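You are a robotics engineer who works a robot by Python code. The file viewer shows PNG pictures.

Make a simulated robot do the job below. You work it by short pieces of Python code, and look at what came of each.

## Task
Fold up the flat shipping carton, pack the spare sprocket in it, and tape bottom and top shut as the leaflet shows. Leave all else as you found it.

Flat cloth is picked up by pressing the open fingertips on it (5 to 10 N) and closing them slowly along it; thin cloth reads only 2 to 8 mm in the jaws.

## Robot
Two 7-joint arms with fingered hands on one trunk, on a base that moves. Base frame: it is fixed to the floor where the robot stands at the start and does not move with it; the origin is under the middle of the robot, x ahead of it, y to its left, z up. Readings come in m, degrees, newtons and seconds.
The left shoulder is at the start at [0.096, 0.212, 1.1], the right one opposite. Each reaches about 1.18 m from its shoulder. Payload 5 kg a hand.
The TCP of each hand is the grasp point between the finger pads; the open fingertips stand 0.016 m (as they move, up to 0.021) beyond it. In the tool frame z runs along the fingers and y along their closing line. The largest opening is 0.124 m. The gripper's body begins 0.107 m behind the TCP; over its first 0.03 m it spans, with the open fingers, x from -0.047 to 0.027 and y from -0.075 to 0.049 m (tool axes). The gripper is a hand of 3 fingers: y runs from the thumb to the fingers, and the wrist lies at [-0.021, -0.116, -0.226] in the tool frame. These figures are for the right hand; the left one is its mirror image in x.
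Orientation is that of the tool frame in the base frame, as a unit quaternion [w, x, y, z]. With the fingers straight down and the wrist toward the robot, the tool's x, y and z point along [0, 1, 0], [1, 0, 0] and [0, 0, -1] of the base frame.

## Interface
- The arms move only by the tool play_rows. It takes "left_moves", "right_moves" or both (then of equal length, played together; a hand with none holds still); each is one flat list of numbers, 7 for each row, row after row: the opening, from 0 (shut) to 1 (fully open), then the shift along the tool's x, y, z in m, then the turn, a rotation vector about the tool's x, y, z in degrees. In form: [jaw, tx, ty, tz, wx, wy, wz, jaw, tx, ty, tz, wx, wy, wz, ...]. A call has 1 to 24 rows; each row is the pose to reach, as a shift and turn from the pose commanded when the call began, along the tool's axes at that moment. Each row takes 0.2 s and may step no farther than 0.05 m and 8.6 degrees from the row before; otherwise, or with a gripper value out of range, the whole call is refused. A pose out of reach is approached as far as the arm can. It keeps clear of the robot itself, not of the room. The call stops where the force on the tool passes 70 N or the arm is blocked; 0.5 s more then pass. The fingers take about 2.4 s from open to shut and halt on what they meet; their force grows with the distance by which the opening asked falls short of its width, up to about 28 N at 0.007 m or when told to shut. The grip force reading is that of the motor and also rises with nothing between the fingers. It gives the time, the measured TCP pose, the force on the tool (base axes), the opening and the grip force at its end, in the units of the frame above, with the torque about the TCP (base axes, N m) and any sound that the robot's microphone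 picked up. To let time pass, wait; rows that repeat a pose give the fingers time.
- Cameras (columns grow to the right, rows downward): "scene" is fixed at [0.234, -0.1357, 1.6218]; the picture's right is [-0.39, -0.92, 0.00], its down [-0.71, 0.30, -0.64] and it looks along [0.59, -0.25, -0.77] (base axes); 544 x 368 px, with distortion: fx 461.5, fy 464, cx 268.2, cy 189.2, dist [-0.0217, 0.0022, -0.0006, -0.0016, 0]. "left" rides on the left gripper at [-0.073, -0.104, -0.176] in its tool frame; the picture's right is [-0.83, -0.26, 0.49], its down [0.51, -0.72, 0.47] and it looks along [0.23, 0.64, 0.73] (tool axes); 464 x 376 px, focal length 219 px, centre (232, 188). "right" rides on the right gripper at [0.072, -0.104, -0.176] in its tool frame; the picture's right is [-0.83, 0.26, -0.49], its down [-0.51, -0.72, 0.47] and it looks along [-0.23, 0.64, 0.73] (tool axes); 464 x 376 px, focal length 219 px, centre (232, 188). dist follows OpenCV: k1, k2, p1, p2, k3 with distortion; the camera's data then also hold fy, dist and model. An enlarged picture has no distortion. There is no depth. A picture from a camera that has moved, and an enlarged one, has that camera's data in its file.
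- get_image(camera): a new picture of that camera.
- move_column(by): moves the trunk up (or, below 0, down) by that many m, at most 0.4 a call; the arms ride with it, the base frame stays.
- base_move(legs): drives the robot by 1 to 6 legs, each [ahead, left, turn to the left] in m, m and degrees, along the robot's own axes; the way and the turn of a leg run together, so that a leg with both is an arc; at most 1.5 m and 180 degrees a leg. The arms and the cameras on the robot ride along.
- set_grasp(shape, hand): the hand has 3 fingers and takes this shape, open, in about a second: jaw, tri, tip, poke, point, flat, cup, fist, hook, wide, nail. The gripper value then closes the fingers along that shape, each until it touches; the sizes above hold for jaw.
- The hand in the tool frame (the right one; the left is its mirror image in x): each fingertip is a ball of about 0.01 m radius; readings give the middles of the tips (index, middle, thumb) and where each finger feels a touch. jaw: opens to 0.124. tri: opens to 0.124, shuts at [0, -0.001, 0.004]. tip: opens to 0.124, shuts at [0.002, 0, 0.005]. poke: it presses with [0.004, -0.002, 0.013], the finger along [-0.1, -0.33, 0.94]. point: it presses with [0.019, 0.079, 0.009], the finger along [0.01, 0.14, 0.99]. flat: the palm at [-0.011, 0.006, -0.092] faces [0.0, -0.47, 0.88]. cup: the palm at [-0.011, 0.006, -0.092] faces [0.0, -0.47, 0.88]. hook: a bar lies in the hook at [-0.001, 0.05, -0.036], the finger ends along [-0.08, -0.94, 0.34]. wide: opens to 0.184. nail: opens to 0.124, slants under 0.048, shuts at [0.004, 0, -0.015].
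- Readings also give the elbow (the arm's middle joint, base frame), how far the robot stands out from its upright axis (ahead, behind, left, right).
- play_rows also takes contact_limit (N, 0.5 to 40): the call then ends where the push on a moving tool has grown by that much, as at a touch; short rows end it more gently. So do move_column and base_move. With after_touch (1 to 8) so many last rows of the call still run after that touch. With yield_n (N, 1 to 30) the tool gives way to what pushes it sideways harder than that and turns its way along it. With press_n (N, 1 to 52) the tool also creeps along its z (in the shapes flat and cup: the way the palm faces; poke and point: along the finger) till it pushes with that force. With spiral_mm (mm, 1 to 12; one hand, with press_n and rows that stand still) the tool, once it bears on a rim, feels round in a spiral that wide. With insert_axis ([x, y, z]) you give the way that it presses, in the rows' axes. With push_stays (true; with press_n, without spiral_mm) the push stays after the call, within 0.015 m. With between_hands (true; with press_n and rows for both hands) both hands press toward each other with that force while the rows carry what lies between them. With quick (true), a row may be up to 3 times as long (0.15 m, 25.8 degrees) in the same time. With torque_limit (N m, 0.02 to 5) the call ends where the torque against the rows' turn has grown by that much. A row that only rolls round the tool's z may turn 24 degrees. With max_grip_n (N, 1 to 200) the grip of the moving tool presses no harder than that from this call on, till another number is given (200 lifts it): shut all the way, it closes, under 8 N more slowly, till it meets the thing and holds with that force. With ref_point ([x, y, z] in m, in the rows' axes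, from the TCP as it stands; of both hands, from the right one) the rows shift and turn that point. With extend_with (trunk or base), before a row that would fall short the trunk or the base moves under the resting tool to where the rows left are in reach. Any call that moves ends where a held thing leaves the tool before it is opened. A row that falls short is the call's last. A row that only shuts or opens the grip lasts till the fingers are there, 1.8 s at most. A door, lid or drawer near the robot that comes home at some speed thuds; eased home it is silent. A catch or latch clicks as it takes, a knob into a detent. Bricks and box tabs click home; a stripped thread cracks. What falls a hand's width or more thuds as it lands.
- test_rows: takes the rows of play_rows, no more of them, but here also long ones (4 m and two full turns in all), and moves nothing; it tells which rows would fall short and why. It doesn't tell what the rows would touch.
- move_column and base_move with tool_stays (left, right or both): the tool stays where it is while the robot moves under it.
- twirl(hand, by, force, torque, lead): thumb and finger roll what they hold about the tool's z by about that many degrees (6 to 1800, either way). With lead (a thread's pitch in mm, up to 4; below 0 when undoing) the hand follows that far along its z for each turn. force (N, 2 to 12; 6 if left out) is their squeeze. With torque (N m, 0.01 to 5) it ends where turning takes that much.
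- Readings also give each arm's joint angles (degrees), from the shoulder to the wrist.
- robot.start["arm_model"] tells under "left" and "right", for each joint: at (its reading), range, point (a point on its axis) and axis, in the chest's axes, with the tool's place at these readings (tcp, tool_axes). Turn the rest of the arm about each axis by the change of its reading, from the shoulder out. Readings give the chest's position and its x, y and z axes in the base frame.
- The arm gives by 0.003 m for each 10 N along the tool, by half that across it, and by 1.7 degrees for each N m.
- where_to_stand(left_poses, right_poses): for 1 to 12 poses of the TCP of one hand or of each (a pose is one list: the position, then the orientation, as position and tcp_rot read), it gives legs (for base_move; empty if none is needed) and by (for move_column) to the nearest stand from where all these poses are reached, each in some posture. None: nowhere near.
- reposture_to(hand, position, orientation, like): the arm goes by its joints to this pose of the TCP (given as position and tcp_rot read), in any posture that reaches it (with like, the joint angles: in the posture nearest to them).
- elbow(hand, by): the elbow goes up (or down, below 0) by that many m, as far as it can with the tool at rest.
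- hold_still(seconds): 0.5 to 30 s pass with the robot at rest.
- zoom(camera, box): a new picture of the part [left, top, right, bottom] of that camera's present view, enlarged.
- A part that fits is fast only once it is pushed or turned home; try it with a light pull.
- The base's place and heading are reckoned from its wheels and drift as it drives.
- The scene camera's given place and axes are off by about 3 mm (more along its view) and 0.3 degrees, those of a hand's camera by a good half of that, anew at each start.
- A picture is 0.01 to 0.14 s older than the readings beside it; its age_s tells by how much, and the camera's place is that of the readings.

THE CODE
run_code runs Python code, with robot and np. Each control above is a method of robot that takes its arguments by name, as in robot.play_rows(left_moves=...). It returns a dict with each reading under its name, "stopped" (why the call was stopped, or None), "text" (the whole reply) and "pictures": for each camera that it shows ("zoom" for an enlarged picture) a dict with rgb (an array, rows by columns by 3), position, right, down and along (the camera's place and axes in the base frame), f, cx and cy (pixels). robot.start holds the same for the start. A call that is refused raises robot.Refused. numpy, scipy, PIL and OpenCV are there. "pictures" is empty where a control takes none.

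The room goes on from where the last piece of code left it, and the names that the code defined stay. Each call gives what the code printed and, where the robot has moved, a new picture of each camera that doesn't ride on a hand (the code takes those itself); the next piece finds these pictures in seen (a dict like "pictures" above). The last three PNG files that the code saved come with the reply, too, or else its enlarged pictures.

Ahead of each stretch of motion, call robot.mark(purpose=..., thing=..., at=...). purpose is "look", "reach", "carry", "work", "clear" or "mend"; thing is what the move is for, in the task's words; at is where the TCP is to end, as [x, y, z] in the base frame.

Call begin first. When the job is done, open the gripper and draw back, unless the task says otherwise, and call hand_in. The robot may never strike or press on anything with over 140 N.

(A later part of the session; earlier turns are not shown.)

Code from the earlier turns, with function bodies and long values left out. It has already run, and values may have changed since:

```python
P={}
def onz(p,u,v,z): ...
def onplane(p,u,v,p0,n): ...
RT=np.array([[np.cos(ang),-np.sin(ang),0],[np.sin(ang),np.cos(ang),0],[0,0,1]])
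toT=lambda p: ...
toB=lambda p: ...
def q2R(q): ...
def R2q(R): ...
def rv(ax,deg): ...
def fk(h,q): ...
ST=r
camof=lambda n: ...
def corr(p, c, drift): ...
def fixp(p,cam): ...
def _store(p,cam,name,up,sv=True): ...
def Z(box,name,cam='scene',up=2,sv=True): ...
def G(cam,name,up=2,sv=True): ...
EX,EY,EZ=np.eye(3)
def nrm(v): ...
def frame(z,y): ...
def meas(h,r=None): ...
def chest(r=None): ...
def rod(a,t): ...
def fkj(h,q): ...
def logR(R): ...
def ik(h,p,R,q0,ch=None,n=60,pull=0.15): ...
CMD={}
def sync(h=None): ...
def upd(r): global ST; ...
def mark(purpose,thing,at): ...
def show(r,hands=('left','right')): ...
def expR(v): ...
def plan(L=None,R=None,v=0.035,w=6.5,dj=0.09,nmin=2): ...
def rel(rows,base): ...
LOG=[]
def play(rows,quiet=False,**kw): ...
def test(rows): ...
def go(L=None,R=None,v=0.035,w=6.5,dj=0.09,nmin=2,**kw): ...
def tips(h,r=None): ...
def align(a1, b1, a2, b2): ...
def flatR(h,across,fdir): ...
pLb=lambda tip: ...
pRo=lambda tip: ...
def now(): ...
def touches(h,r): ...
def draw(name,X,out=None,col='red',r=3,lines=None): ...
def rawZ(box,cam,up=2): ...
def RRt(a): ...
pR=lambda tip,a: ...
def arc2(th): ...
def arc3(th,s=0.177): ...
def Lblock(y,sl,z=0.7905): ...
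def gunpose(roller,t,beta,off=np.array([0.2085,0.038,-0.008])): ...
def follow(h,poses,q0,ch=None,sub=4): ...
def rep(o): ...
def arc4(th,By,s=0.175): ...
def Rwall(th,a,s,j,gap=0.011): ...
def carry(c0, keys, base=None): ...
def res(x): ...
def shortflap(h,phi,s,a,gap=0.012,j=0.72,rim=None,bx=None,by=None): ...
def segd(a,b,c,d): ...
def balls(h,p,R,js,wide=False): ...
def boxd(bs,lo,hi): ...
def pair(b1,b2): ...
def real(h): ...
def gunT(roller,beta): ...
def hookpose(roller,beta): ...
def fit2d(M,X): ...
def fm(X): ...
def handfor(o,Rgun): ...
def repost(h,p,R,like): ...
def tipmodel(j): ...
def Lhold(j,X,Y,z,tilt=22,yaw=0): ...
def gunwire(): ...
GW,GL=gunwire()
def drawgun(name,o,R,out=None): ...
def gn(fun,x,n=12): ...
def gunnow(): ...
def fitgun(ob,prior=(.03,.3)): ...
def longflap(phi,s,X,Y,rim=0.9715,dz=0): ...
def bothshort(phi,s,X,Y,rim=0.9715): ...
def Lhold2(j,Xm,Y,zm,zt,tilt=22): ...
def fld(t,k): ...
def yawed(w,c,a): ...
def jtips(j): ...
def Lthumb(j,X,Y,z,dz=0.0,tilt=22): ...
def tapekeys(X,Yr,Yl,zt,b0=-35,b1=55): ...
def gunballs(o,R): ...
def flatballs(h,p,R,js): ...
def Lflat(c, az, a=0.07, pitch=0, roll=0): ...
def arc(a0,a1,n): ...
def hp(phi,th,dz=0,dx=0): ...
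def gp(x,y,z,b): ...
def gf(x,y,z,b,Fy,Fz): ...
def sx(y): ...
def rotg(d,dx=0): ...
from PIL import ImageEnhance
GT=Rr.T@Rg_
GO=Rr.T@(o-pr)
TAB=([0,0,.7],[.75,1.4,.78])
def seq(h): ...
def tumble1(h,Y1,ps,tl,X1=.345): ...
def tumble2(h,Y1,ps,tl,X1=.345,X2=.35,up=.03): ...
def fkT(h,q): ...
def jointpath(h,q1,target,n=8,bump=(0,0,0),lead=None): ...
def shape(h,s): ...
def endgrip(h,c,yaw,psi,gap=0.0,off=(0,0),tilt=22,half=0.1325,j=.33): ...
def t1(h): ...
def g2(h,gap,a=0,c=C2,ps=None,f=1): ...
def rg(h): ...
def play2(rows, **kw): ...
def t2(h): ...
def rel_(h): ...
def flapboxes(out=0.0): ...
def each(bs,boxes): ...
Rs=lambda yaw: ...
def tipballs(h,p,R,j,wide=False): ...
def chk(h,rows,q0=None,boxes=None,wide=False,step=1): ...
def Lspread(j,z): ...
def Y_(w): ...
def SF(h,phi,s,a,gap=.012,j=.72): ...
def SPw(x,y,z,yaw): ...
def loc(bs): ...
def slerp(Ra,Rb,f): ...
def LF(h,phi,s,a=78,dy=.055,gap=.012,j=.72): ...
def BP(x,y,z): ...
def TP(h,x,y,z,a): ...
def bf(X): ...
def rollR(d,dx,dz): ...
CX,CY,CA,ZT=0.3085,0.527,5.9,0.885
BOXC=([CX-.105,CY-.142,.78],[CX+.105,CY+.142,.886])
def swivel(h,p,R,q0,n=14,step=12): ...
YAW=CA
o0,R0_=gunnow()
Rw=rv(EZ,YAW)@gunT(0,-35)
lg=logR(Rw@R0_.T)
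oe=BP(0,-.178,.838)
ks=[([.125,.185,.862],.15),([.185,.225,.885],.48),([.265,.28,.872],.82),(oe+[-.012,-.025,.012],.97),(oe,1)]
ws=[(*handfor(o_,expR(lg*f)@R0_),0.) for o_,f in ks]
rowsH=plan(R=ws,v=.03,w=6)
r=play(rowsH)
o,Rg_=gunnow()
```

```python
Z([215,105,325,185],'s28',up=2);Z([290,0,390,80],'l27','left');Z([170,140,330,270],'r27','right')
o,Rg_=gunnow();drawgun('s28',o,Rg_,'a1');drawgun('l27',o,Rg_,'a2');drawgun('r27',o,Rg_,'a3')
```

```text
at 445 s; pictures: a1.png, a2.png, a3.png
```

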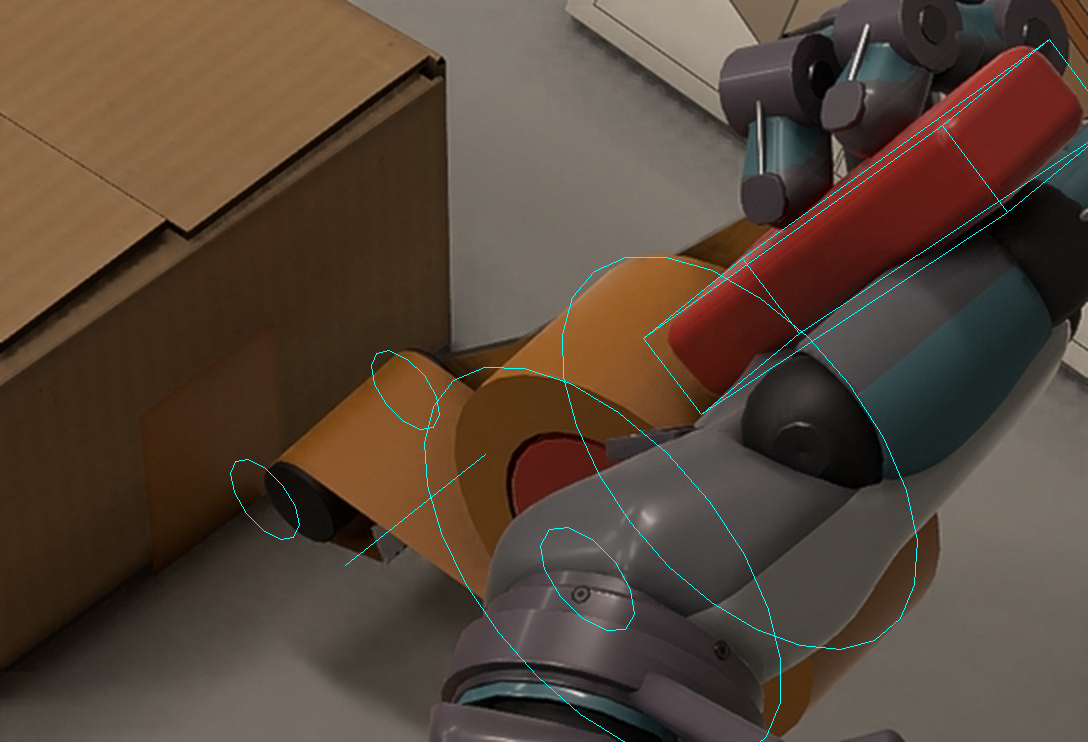

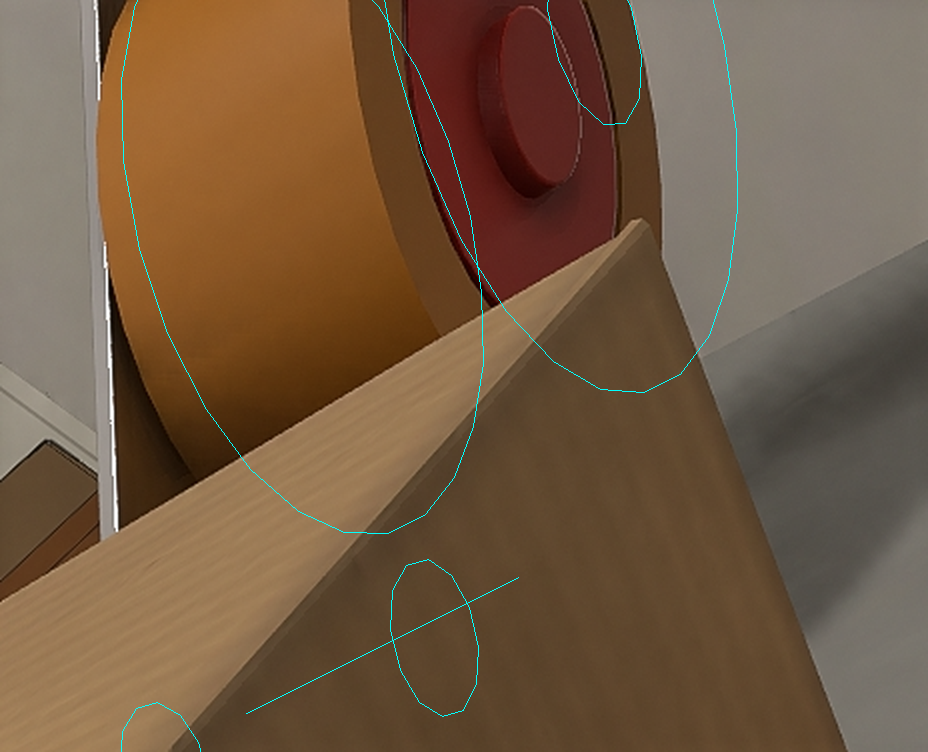

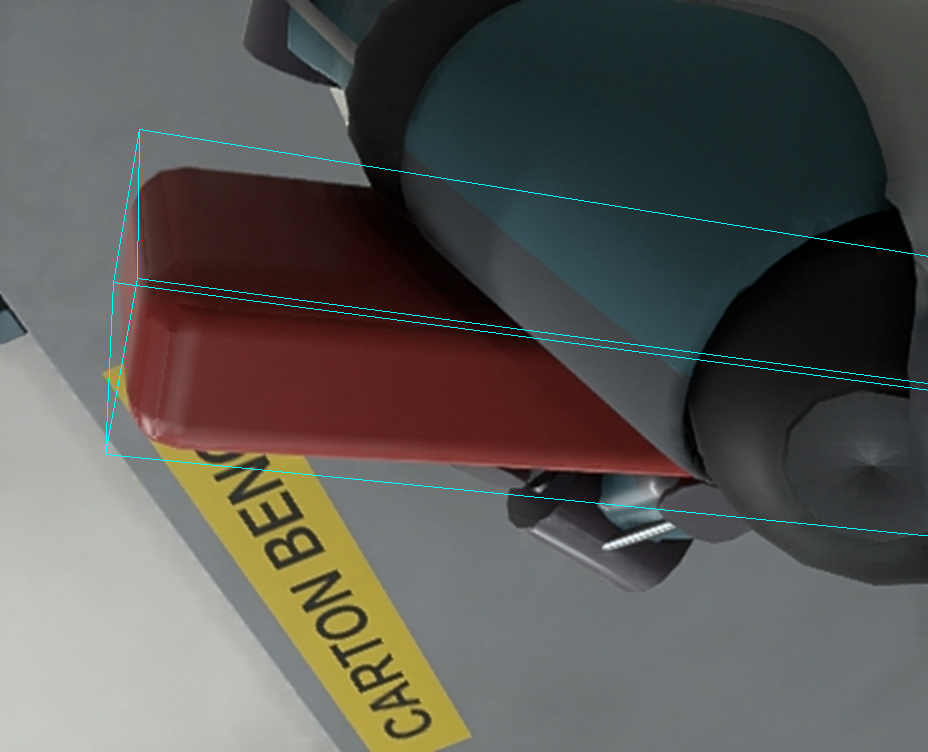

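```python
o,Rg_=fitgun([('roller','s28',299,502),('blade','s28',388,562),('hub','l27',542,95),('end','r27',132,300),('end','s28',1005,125),('rollerfar','s28',434,388)],prior=(.01,.1))
print(o,bf(o),(rv(EZ,-CA)@Rg_).round(3))
drawgun('s28',o,Rg_,'a1');drawgun('l27',o,Rg_,'a2')
print('wall top',[bf(onz('s28',u,v,.881)) for u,v in((0,385),(445,78))],'bottom',[bf(onz('s28',u,v,.781)) for u,v in((0,670),(245,510))])
print('seam',[bf(onz('s28',u,v,.885)) for u,v in((165,219),(0,114))],bf(onz('s27',120,28,.885)),'flap ends',[bf(onz('s28',u,v,.885)) for u,v in((187,234),(428,56),(0,345))])
print('corners',bf(onz('s27',231,283,.883)),bf(onz('s27',493,102,.883)),'old tape',[bf(onplane('s28',u,v,BP(0,-.133,0),rv(EZ,CA)@EY)) for u,v in((142,416),(272,325),(155,572))])
```

```text
shift [ 0.0099 -0.0012 -0.0048] turn [-1.  -4.6  2. ] res mm [0.7 0.7 1.9 1.2 1.5 1.8]
[0.3381 0.3495 0.834 ] [ 0.0112 -0.1796  0.834 ] [[ 0.045 -0.069  0.997]
 [ 0.56   0.828  0.032]
 [-0.827  0.557  0.076]]
wall top [array([-0.0676, -0.1319,  0.881 ]), array([ 0.0879, -0.1369,  0.881 ])] bottom [array([-0.0768, -0.1273,  0.781 ]), array([ 0.0069, -0.1352,  0.781 ])]
seam [array([-0.0016, -0.1234,  0.885 ]), array([-0.0014, -0.0635,  0.885 ])] [0.0005 0.0568 0.885 ] flap ends [array([-0.0019, -0.1315,  0.885 ]), array([ 0.0881, -0.1309,  0.885 ]), array([-0.0605, -0.1251,  0.885 ])]
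corners [-0.0917 -0.1286  0.883 ] [ 0.0902 -0.1339  0.883 ] old tape [array([-0.0242, -0.133 ,  0.8386]), array([ 0.0237, -0.133 ,  0.8362]), array([-0.0253, -0.133 ,  0.7809])]
at 445 s; pictures: a1.png, a2.png
```

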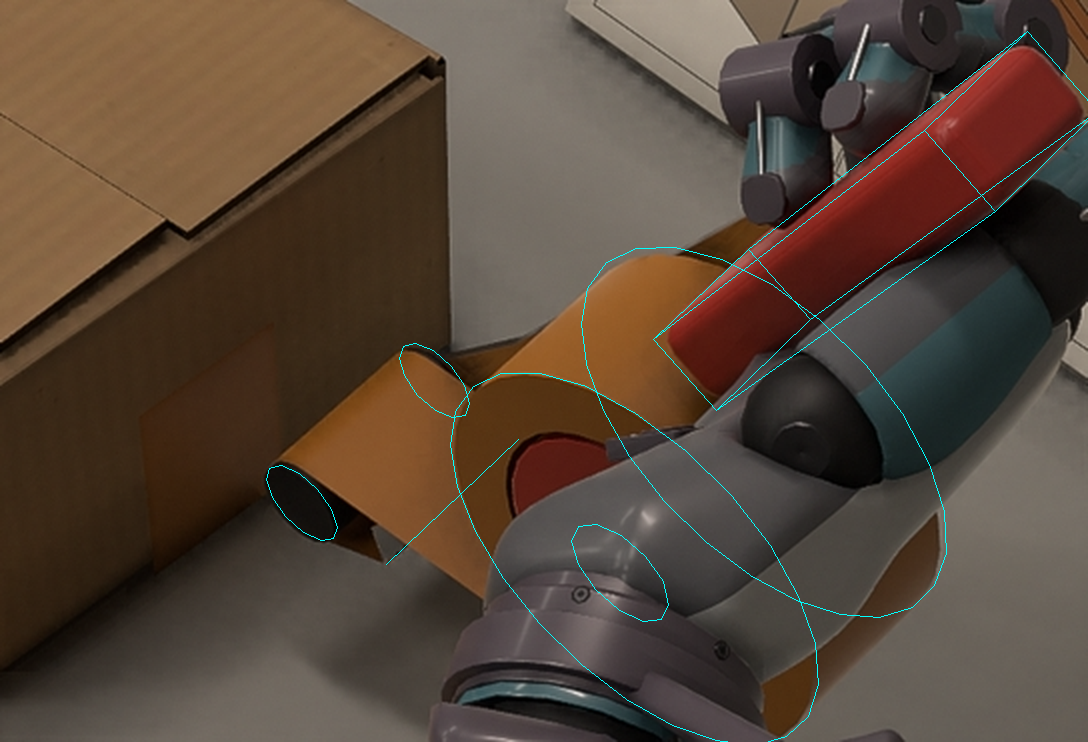

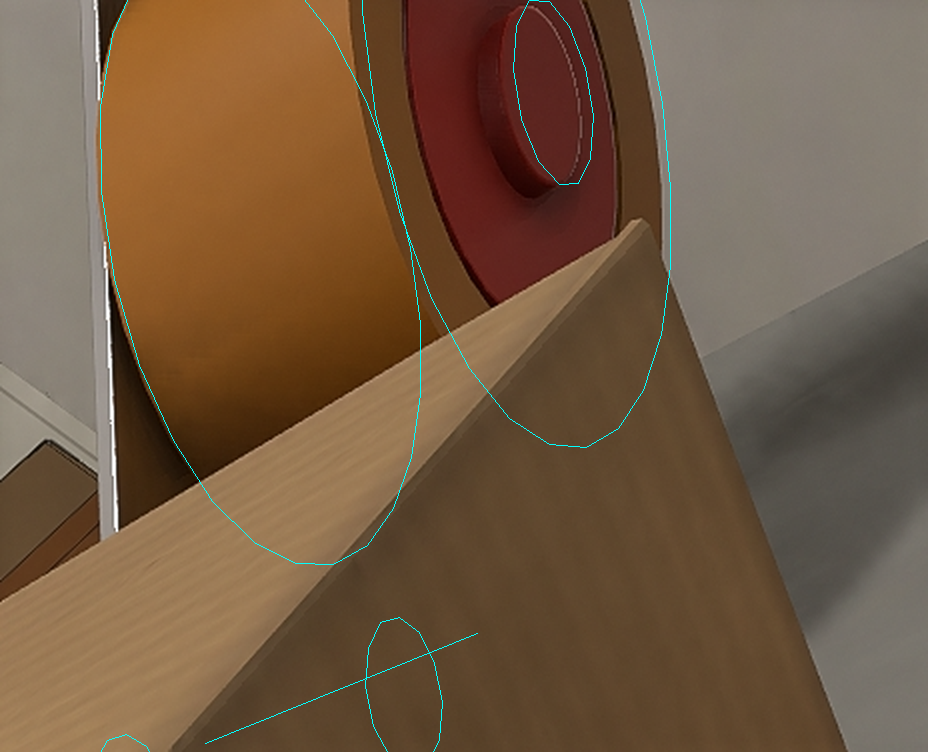

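```python
pr,Rr=meas('right');GT=Rr.T@Rg_;GO=Rr.T@(o-pr);sync('right')
YAW=4.0
w1=gp(*BP(-.001,-.158,.833),-35);w2=gp(*BP(-.001,-.1395,.833),-35)
mark('work','tape on the top seam',w2[0])
r=go(R=[w1],v=.012,w=2.5)
Z([205,105,315,185],'s29',up=2);o,Rg_=gunnow();drawgun('s29',o,Rg_,'a1');print(bf(o))
r=go(R=[w2],v=.004);show(r,['left']);print(bf(gunnow()[0]),r['right_fingertips'],r.get('right_touch'))
Z([205,105,315,185],'s30',up=2);o,Rg_=gunnow();drawgun('s30',o,Rg_,'a2')
```

```text
t 445.9 stopped: None {'left_touch': [[-0.0175, 0.1166, -0.0241], [0.0147, 0.1268, -0.0171], [-0.0474, 0.0674, -0.0497]], 'right_touch': [[0.0116, -0.0006, -0.0591], [-0.012, -0.0014, -0.0719], [0.0233, -0.0125, -0.0866]], "right joints allow a turn about the tool's z of": [140.0, -150.0]}
  right [0.3733 0.2577 1.0513] dev [ 1.3  0.9 -0.9] [-0.4 -0.1 -0.1] F [ 0.   0.  -4.5] M [ 0.03 -0.17  0.01] w 0.0033 g 28.3 q [ 35  12  10  91  96 -36  70]
[ 0.0009 -0.1589  0.8311]
t 447.9 stopped: None {'left_touch': [[-0.0163, 0.1149, -0.0229], [0.0152, 0.1269, -0.0144], [-0.0457, 0.066, -0.0498]], 'right_touch': [[0.0134, -0.0007, -0.0599], [-0.0131, -0.0019, -0.0712], [0.0235, -0.0143, -0.088]], "right joints allow a turn about the tool's z of": [140.0, -150.0]}
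  right [0.3682 0.2768 1.05  ] dev [-1.8  1.6 -2.2] [-1.1 -0.1  0.3] F [ 1.1 -2.1 -3.7] M [-0.44 -0.17  0.17] w 0.003 g 27.8 q [ 34  13   8  92  96 -33  70]
t 447.9 stopped: None {'left_touch': [[-0.0163, 0.1149, -0.0229], [0.0152, 0.1269, -0.0144], [-0.0457, 0.066, -0.0498]], 'right_touch': [[0.0134, -0.0007, -0.0599], [-0.0131, -0.0019, -0.0712], [0.0235, -0.0143, -0.088]], "right joints allow a turn about the tool's z of": [140.0, -150.0]}
  left [0.2633 0.6339 0.815 ] dev [ 1.1 -0.4  3.5] [-1.  -1.8  0.1] F [ 0.5 -0.1 13.9] M [-0.69 -0.71 -0.01] w 0.1188 g 0.1 q [ 54  45 -60 107  14 -32  40]
[-0.0034 -0.1421  0.8286] [[0.009, -0.0038, -0.0535], [-0.015, -0.0042, -0.0658], [0.0627, 0.0587, -0.0511]] [[0.0134, -0.0007, -0.0599], [-0.0131, -0.0019, -0.0712], [0.0235, -0.0143, -0.088]]
at 448 s; pictures: scene, a1.png, s30.png, a2.png
```

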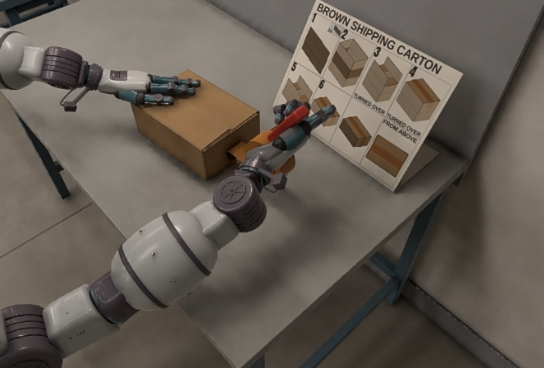

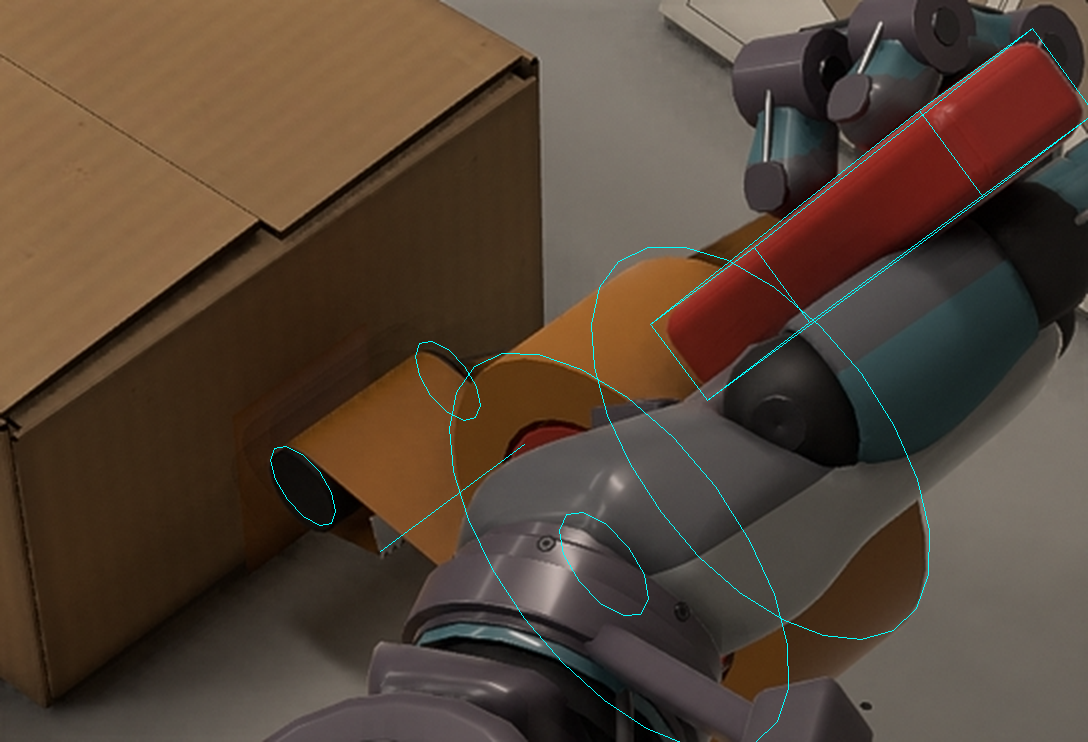

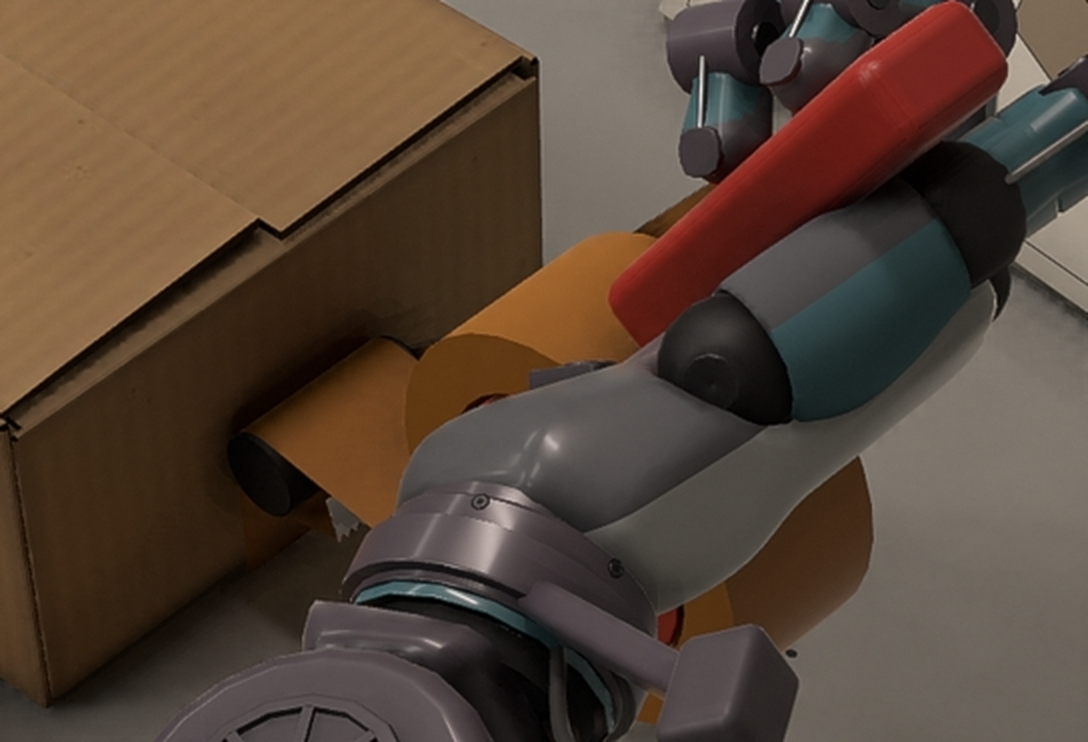

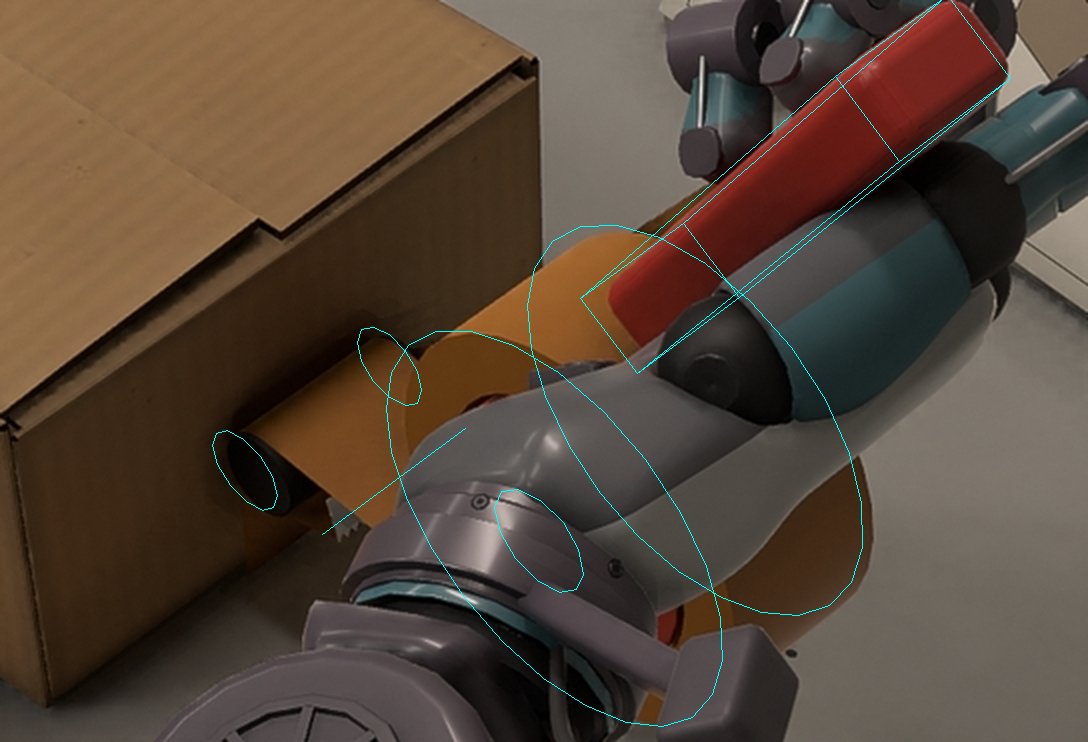

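```python
for t in LOG:
    tt_=float(fld(t,'time'))
    if 240<tt_<300: 
        p_=toT(eval(fld(t,'right_position')));print(tt_,p_.round(4),(np.array(eval(fld(t,'right_wrist_force')))@RT).round(1),(np.array(eval(fld(t,'right_moment')))@RT).round(2),'L',(np.array(eval(fld(t,'left_wrist_force')))@RT).round(1),fld(t,'heard'))
```

```text
241.0 [0.3286 0.2729 1.177 ] [-0.  -0.1 -3. ] [ 0.35 -0.12  0.01] L [ 0.9 -1.  10.3] None
244.2 [0.3275 0.2728 1.1794] [-0.2  0.8 -3.2] [ 0.31 -0.09  0.  ] L [ 1.5  0.4 18.3] None
247.7 [0.4038 0.2381 1.1403] [-0.4  0.6 -4.2] [-0.03 -0.16 -0.01] L [-0.  -2.4 13.4] None
249.9 [0.4039 0.2542 1.1443] [-0.7 -3.4 -4.5] [-0.73 -0.13  0.17] L [ 1.6 -1.4 12.3] None
253.0 [0.4042 0.2838 1.1906] [ 0.3 -4.2 -3.7] [-0.82 -0.11  0.19] L [-0.2  0.8 14.5] rip
258.1 [0.4082 0.4846 1.227 ] [-0.1 -0.3 -1. ] [ 0.2  -0.07  0.04] L [-0.4  0.4 12.8] rip, rip
260.8 [0.4091 0.525  1.2209] [ 0.1 -0.7  3.2] [-0.35  0.11  0.05] L [-1.5  1.5 13.5] rip, rip
263.7 [0.4112 0.5281 1.2204] [-0.1 -0.4  5.7] [-0.52  0.26  0.01] L [-0.  -1.8 10.2] None
267.8 [0.4141 0.7757 1.1846] [-0.4 -0.5  2.6] [-0.37  0.18 -0.01] L [ 1.2 -0.9 19.5] rip, rip, rip
270.9 [0.4143 0.8516 1.1223] [-0.2 -0.3 -4.9] [ 0.66 -0.18  0.02] L [-0.2  0.9 18.8] None
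274.1 [0.4142 0.8755 1.0303] [-0.9 -0.2 -4.8] [ 0.64 -0.17  0.06] L [-0.8 -0.  14.6] None
276.3 [0.4152 0.8674 1.0714] [-0.4  4.6 -3.1] [ 0.99 -0.15 -0.09] L [ 0.4 -0.6 13.5] rip
278.5 [0.413  0.8657 1.0281] [ 0.1  4.2 -4.3] [ 1.08 -0.17 -0.08] L [-0.4 -0.5 13.7] rip
281.1 [0.4123 0.8157 1.0903] [ 2.5 10.3  2.1] [ 0.65 -0.02 -0.25] L [-0.6 -3.4 11.4] None
282.4 [0.414  0.8229 1.0918] [ 0.1  0.5 -3.4] [ 0.6  -0.19  0.03] L [-1.2 -2.9 10.9] None
284.0 [0.4149 0.8229 1.0918] [ 0.8 -0.2 -4.7] [ 0.64 -0.14 -0.03] L [ 1.3 -0.2 -1. ] None
286.0 [0.4133 0.8419 1.095 ] [ 0.5 -0.2 -4.1] [ 0.59 -0.11  0.01] L [-0.2 -0.   0. ] None
288.9 [0.414  0.8299 1.1048] [ 0.  -0.2 -3.6] [ 0.56 -0.15 -0.04] L [ 0.4 -0.8 14.3] None
290.6 [0.4144 0.8156 1.1071] [ 0.4  4.3 -2.3] [ 0.94 -0.13 -0.17] L [-0.6 -0.6 18.1] snap
293.3 [0.4139 0.8534 1.1258] [-0.2  0.2 -4.3] [ 0.61 -0.2   0.  ] L [-0.6 -1.1  0.6] None
297.7 [0.3488 0.2813 1.2467] [ 0.3 -0.3 -3.6] [ 0.24 -0.33 -0.02] L [-0.3  0.9  0.2] None
at 448 s; pictures: none, as the robot has not moved
```

```python
def gg(x,y,z,b,Fy,Fz,play_=.0011): 
    c=BP(x,y-Fy*play_,z);return gf(c[0],c[1],c[2],b,Fy,Fz)
YW=-.1465
w=gg(-.001,YW,.829,-35,-4.5,0);print(bf(w[0]+w[1]@GO))
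r=go(R=[w],v=.003);print(r.get('heard'))
ws=[gg(-.001,YW,.85,-31,-4.8,0),gg(-.001,YW,.872,-25,-4.8,0)]
r=go(R=ws,v=.007,w=2);show(r,['left']);print(bf(gunnow()[0]),r['right_fingertips'])
Z([205,95,315,185],'s30',up=2);o,Rg_=gunnow();drawgun('s30',o,Rg_,'a2')
```

```text
[-0.0003 -0.1344  0.832 ]
t 449.1 stopped: None {'left_touch': [[-0.0172, 0.1156, -0.025], [0.0135, 0.1293, -0.0164], [-0.0403, 0.0412, -0.0632]], 'right_touch': [[0.013, -0.0021, -0.0584], [-0.0118, -0.0017, -0.072], [0.0224, -0.0145, -0.0874]], "right joints allow a turn about the tool's z of": [140.0, -150.0], 'heard': 'rip'}
  right [0.3693 0.2755 1.049 ] dev [-0.9  0.7  0.8] [-1.8 -0.2  0.4] F [ 0.5 -3.3 -4.4] M [-0.85 -0.19  0.22] w 0.003 g 27.6 q [ 34  12   8  91  97 -34  69]
rip
t 452.1 stopped: None {'left_touch': [[-0.0173, 0.1148, -0.0238], [0.0151, 0.1269, -0.017], [-0.0449, 0.0665, -0.0496]], 'right_touch': [[0.0133, -0.0024, -0.0598], [-0.0118, -0.0024, -0.0709], [0.0221, -0.0146, -0.0875]], "right joints allow a turn about the tool's z of": [150.0, -20.0], 'heard': 'snap, rip, rip'}
  right [0.3668 0.3159 1.1039] dev [-0.6  1.  -4.1] [-1.8 -0.1  0.3] F [ 1.  -4.6 -4.8] M [-1.04 -0.26  0.25] w 0.0029 g 27.5 q [ 36  18   2  99  80 -30  84]
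t 452.1 stopped: None {'left_touch': [[-0.0173, 0.1148, -0.0238], [0.0151, 0.1269, -0.017], [-0.0449, 0.0665, -0.0496]], 'right_touch': [[0.0133, -0.0024, -0.0598], [-0.0118, -0.0024, -0.0709], [0.0221, -0.0146, -0.0875]], "right joints allow a turn about the tool's z of": [150.0, -20.0], 'heard': 'snap, rip, rip'}
  left [0.2626 0.6337 0.8144] dev [ 0.4 -0.6  2.9] [-1.1 -1.5  0.1] F [-0.9  0.8 12.3] M [-0.75 -0.54  0.01] w 0.1188 g 0.1 q [ 54  45 -60 107  14 -32  40]
[-0.0013 -0.1393  0.8676] [[0.0103, -0.0056, -0.0557], [-0.0147, -0.0043, -0.066], [0.0627, 0.0587, -0.0511]]
at 452 s; pictures: scene, s30.png, a2.png
```

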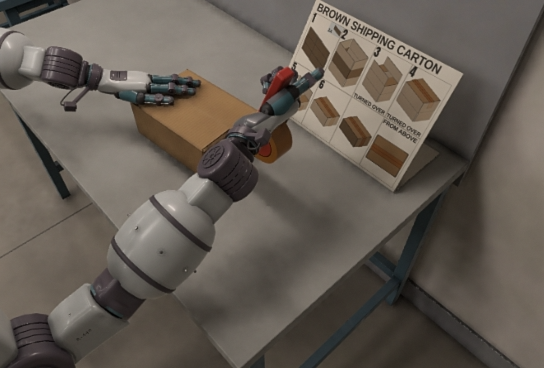

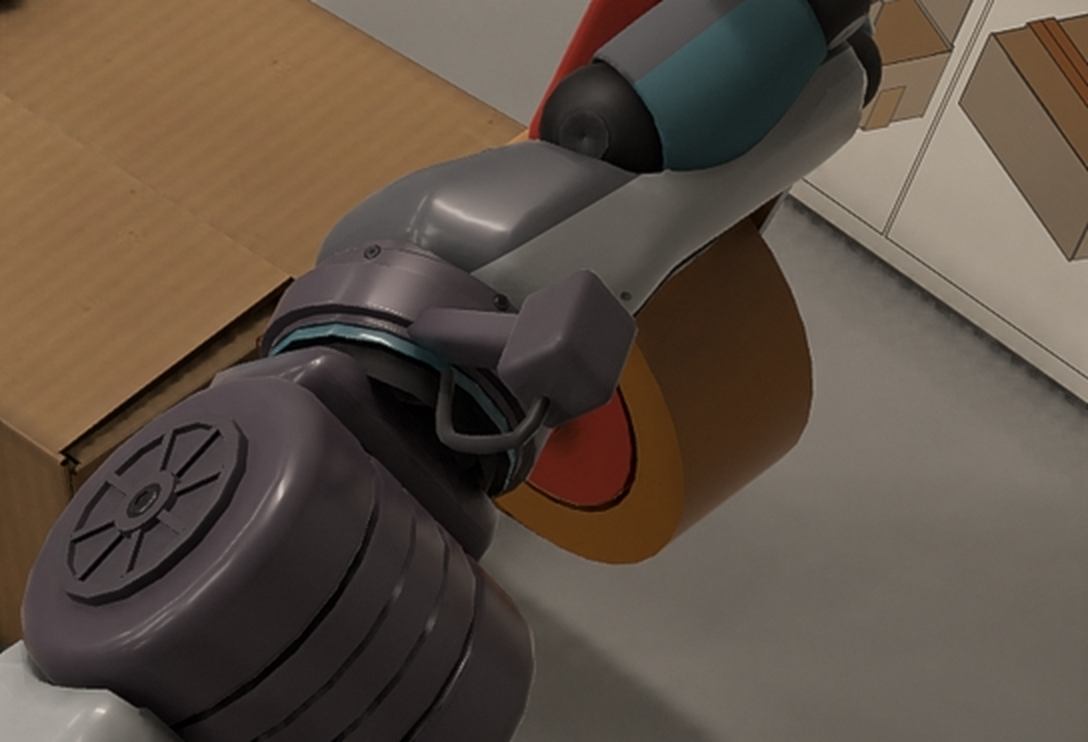

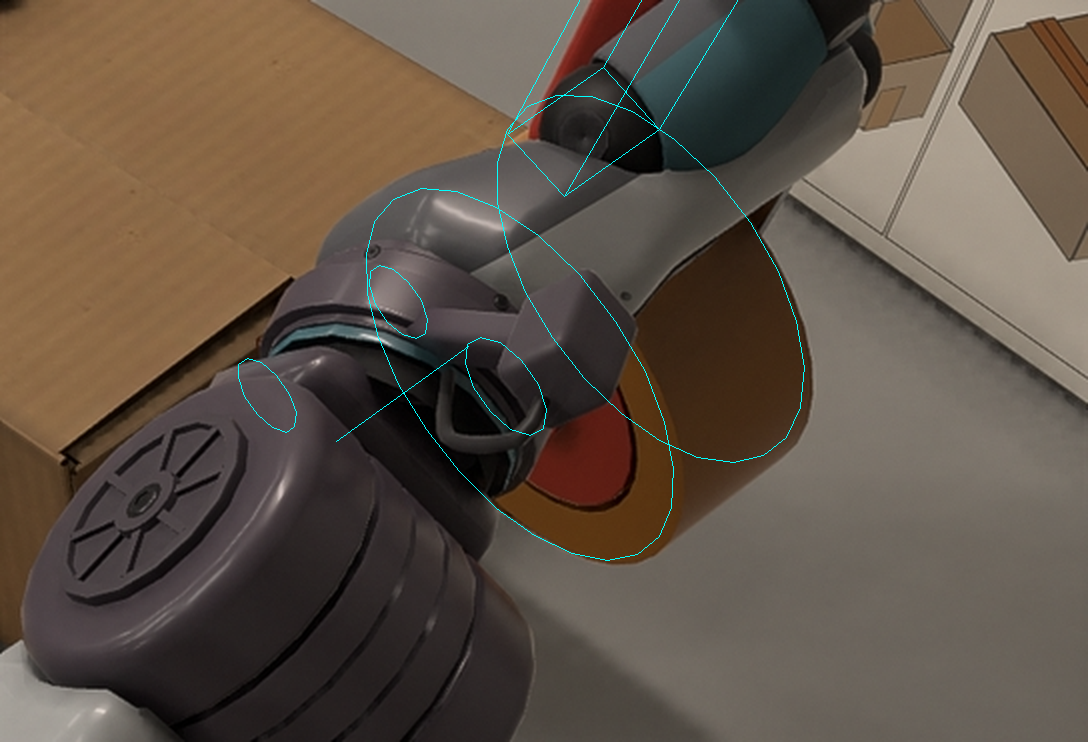

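```python
w=gg(-.001,YW,.8745,-37,-4.6,0)
mark('look','tape leg on the right end wall',w[0])
r=go(R=[w],v=.014,w=3.2);print(bf(gunnow()[0]))
Z([215,120,275,180],'s31',up=2);ImageEnhance.Brightness(P['s31']['im']).enhance(2.0).save('s31.png');Z([205,95,315,185],'s30',up=2)
```

```text
t 453.8 stopped: None {'left_touch': [[-0.0171, 0.1164, -0.0239], [0.0153, 0.1278, -0.0172], [-0.0451, 0.0662, -0.05]], 'right_touch': [[0.0125, -0.0034, -0.0597], [-0.0117, -0.0017, -0.072], [0.0219, -0.0144, -0.0879]], "right joints allow a turn about the tool's z of": [150.0, -160.0]}
  right [0.3708 0.2671 1.0862] dev [ 0.  -0.3 -3.3] [-1.9 -0.3  0.2] F [-0.1 -3.6 -4.4] M [-0.82 -0.21  0.23] w 0.0028 g 28.0 q [ 35  15   7  94  94 -31  78]
[-0.0004 -0.142   0.87  ]
at 454 s; pictures: scene, s31.png, s30.png
```

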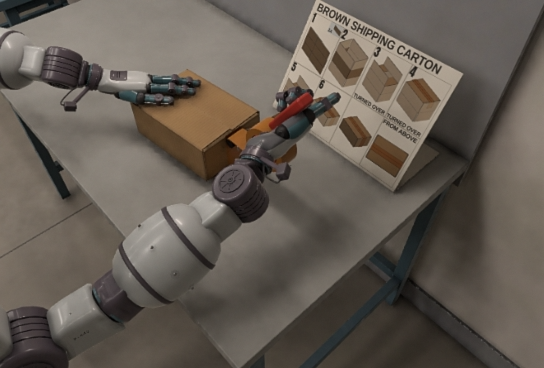

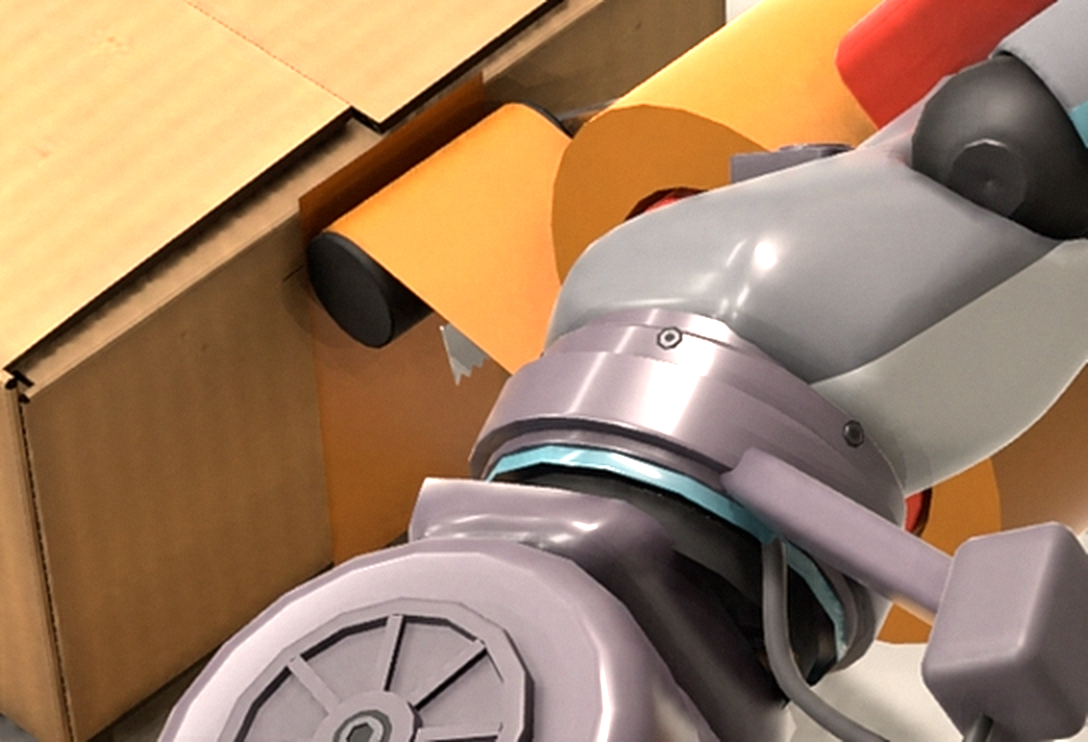

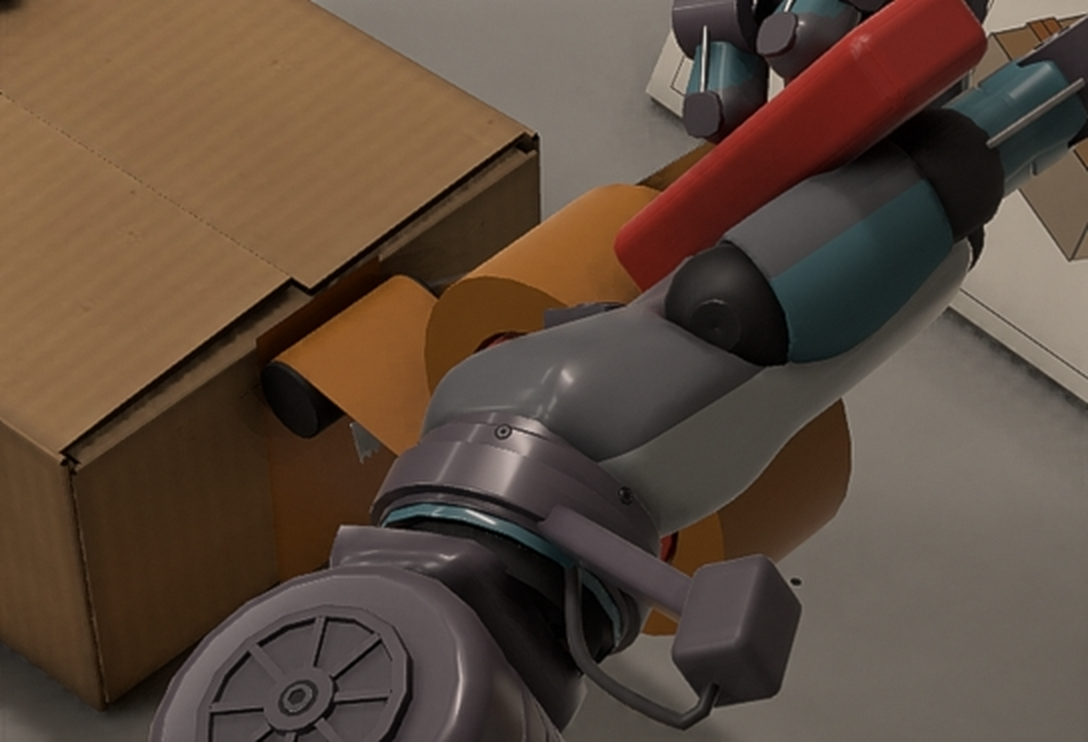

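```python
nW=rv(EZ,4)@EY;pW=BP(0,-.1345,0)
print('piece top',[bf(onplane('s31',u,v,pW,nW)) for u,v in((299,197),(483,72))],'edge',[bf(onplane('s31',u,v,pW,nW)) for u,v in((303,235),(313,330),(322,420),(331,560))])
print('roller',bf(onplane('s31',350,290,BP(-.0275,0,0),rv(EZ,4)@EX)),bf(onplane('s31',350,290,BP(0,-.147,0),nW)))
print('wall top',[bf(onplane('s31',u,v,pW,nW)) for u,v in((30,400),(290,220),(600,10))])
Z([222,120,252,150],'s32',up=2);ImageEnhance.Brightness(P['s32']['im']).enhance(2.4).save('s32.png')
Z([222,142,252,172],'s33',up=2);ImageEnhance.Brightness(P['s33']['im']).enhance(2.4).save('s33.png');Z([290,0,390,80],'l27','left')
```

```text
piece top [array([-0.0253, -0.1337,  0.8847]), array([ 0.0223, -0.1352,  0.8844])] edge [array([-0.0252, -0.1337,  0.875 ]), array([-0.0252, -0.1337,  0.8502]), array([-0.0253, -0.1337,  0.8259]), array([-0.0267, -0.1336,  0.7874])]
roller [-0.0326 -0.1537  0.879 ] [-0.0259 -0.1461  0.8693]
wall top [array([-0.0921, -0.1314,  0.8805]), array([-0.028 , -0.1336,  0.8807]), array([ 0.0534, -0.1363,  0.8799])]
at 454 s; pictures: s32.png, s33.png, l27.png
```

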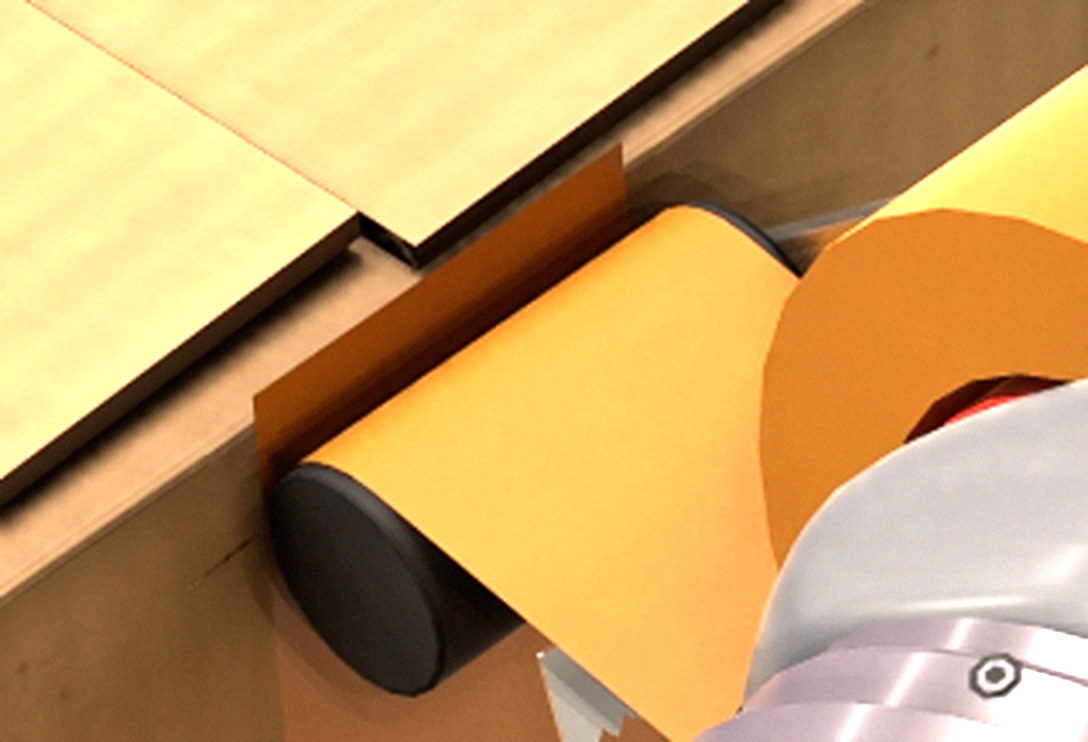

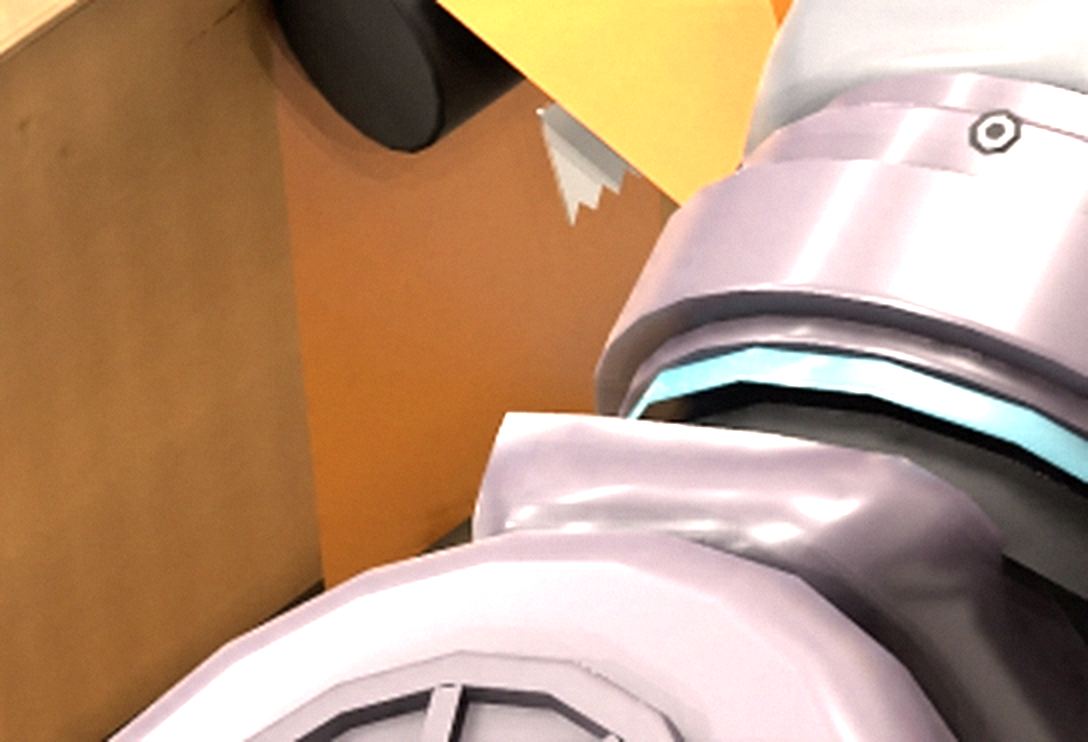

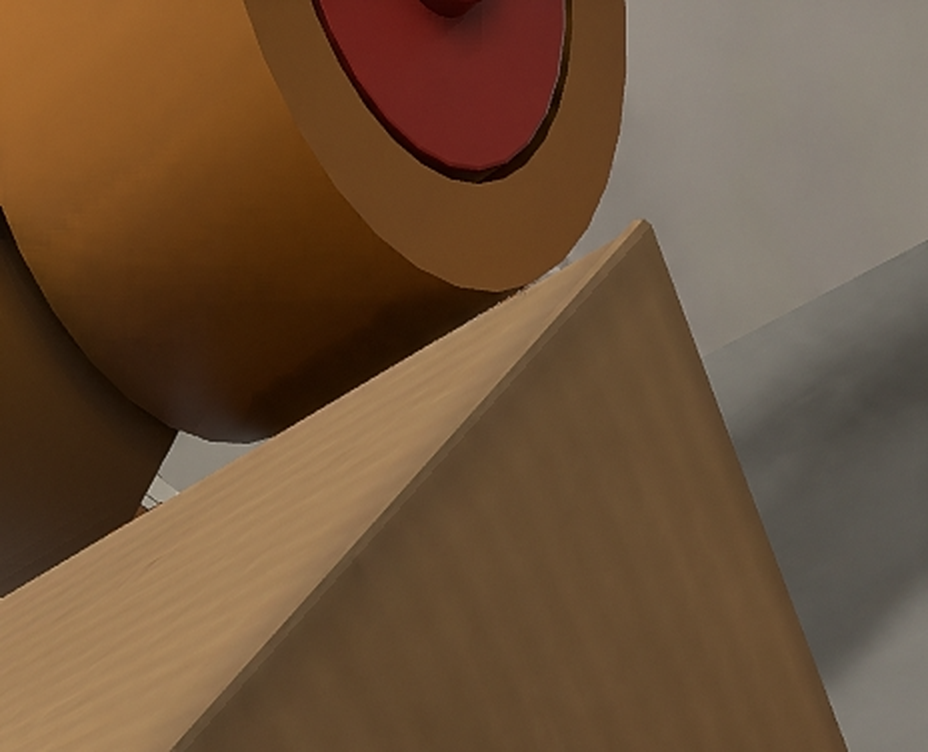

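```python
ws=[gg(-.001,YW,.882,-29,-4.6,0),gg(-.001,-.1445,.889,-22,-4,2.5)]
YAW=5.0;ws+=[gg(-.001,-.139,.894,-16,-2.5,5.5),gg(-.001,-.130,.8963,-10,-.5,8)]
YAW=6.2;ws+=[gg(-.001,-.115,.896,-4,0,9),gg(-.001,-.10,.896,2,0,9)]
rows=plan(R=ws,v=.012,w=2.4);r=test(rows)
mark('work','tape on the top seam',ws[-1][0])
r=play(rows);show(r,['left']);print(bf(gunnow()[0]),r['right_fingertips'])
Z([195,90,295,190],'s34',up=2);G('left','l28');o,Rg_=gunnow();drawgun('l28',o,Rg_,'l28')
```

```text
test 21 rows: every row is in reach
right fingertips at the last pose, as now bent (base frame): [[1.03, -0.365, 1.135], [1.025, -0.356, 1.109], [1.02, -0.444, 1.162]]
t 458.4 stopped: None {'left_touch': [[-0.0169, 0.1158, -0.024], [0.014, 0.1281, -0.0168], [-0.031, 0.0306, -0.0787]], 'right_touch': [[0.0121, -0.0049, -0.0616], [-0.0123, -0.0029, -0.0721], [0.0254, -0.01, -0.0837]], "right joints allow a turn about the tool's z of": [120.0, -360.0], 'heard': 'rip, rip'}
  right [0.353  0.4728 1.1399] dev [-0.5  1.9  2.2] [-1.7  0.3  0.2] F [ 0.8 -0.9  8.7] M [-0.67  0.35  0.1 ] w 0.0023 g 28.2 q [ 41  15  -9 109  43 -42  95]
t 458.4 stopped: None {'left_touch': [[-0.0169, 0.1158, -0.024], [0.014, 0.1281, -0.0168], [-0.031, 0.0306, -0.0787]], 'right_touch': [[0.0121, -0.0049, -0.0616], [-0.0123, -0.0029, -0.0721], [0.0254, -0.01, -0.0837]], "right joints allow a turn about the tool's z of": [120.0, -360.0], 'heard': 'rip, rip'}
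  left [0.2637 0.6342 0.8143] dev [ 1.5 -0.1  2.8] [-0.9 -1.5  0.3] F [-1.  -0.3 10.3] M [-0.64 -0.59  0.08] w 0.0004 g 0.1 q [ 54  45 -60 107  14 -32  40]
[-0.0029 -0.103   0.8961] [[0.01, -0.0065, -0.0557], [-0.0142, -0.0049, -0.0656], [0.062, 0.0588, -0.0522]]
at 458 s; pictures: scene, s34.png, l28.png
```

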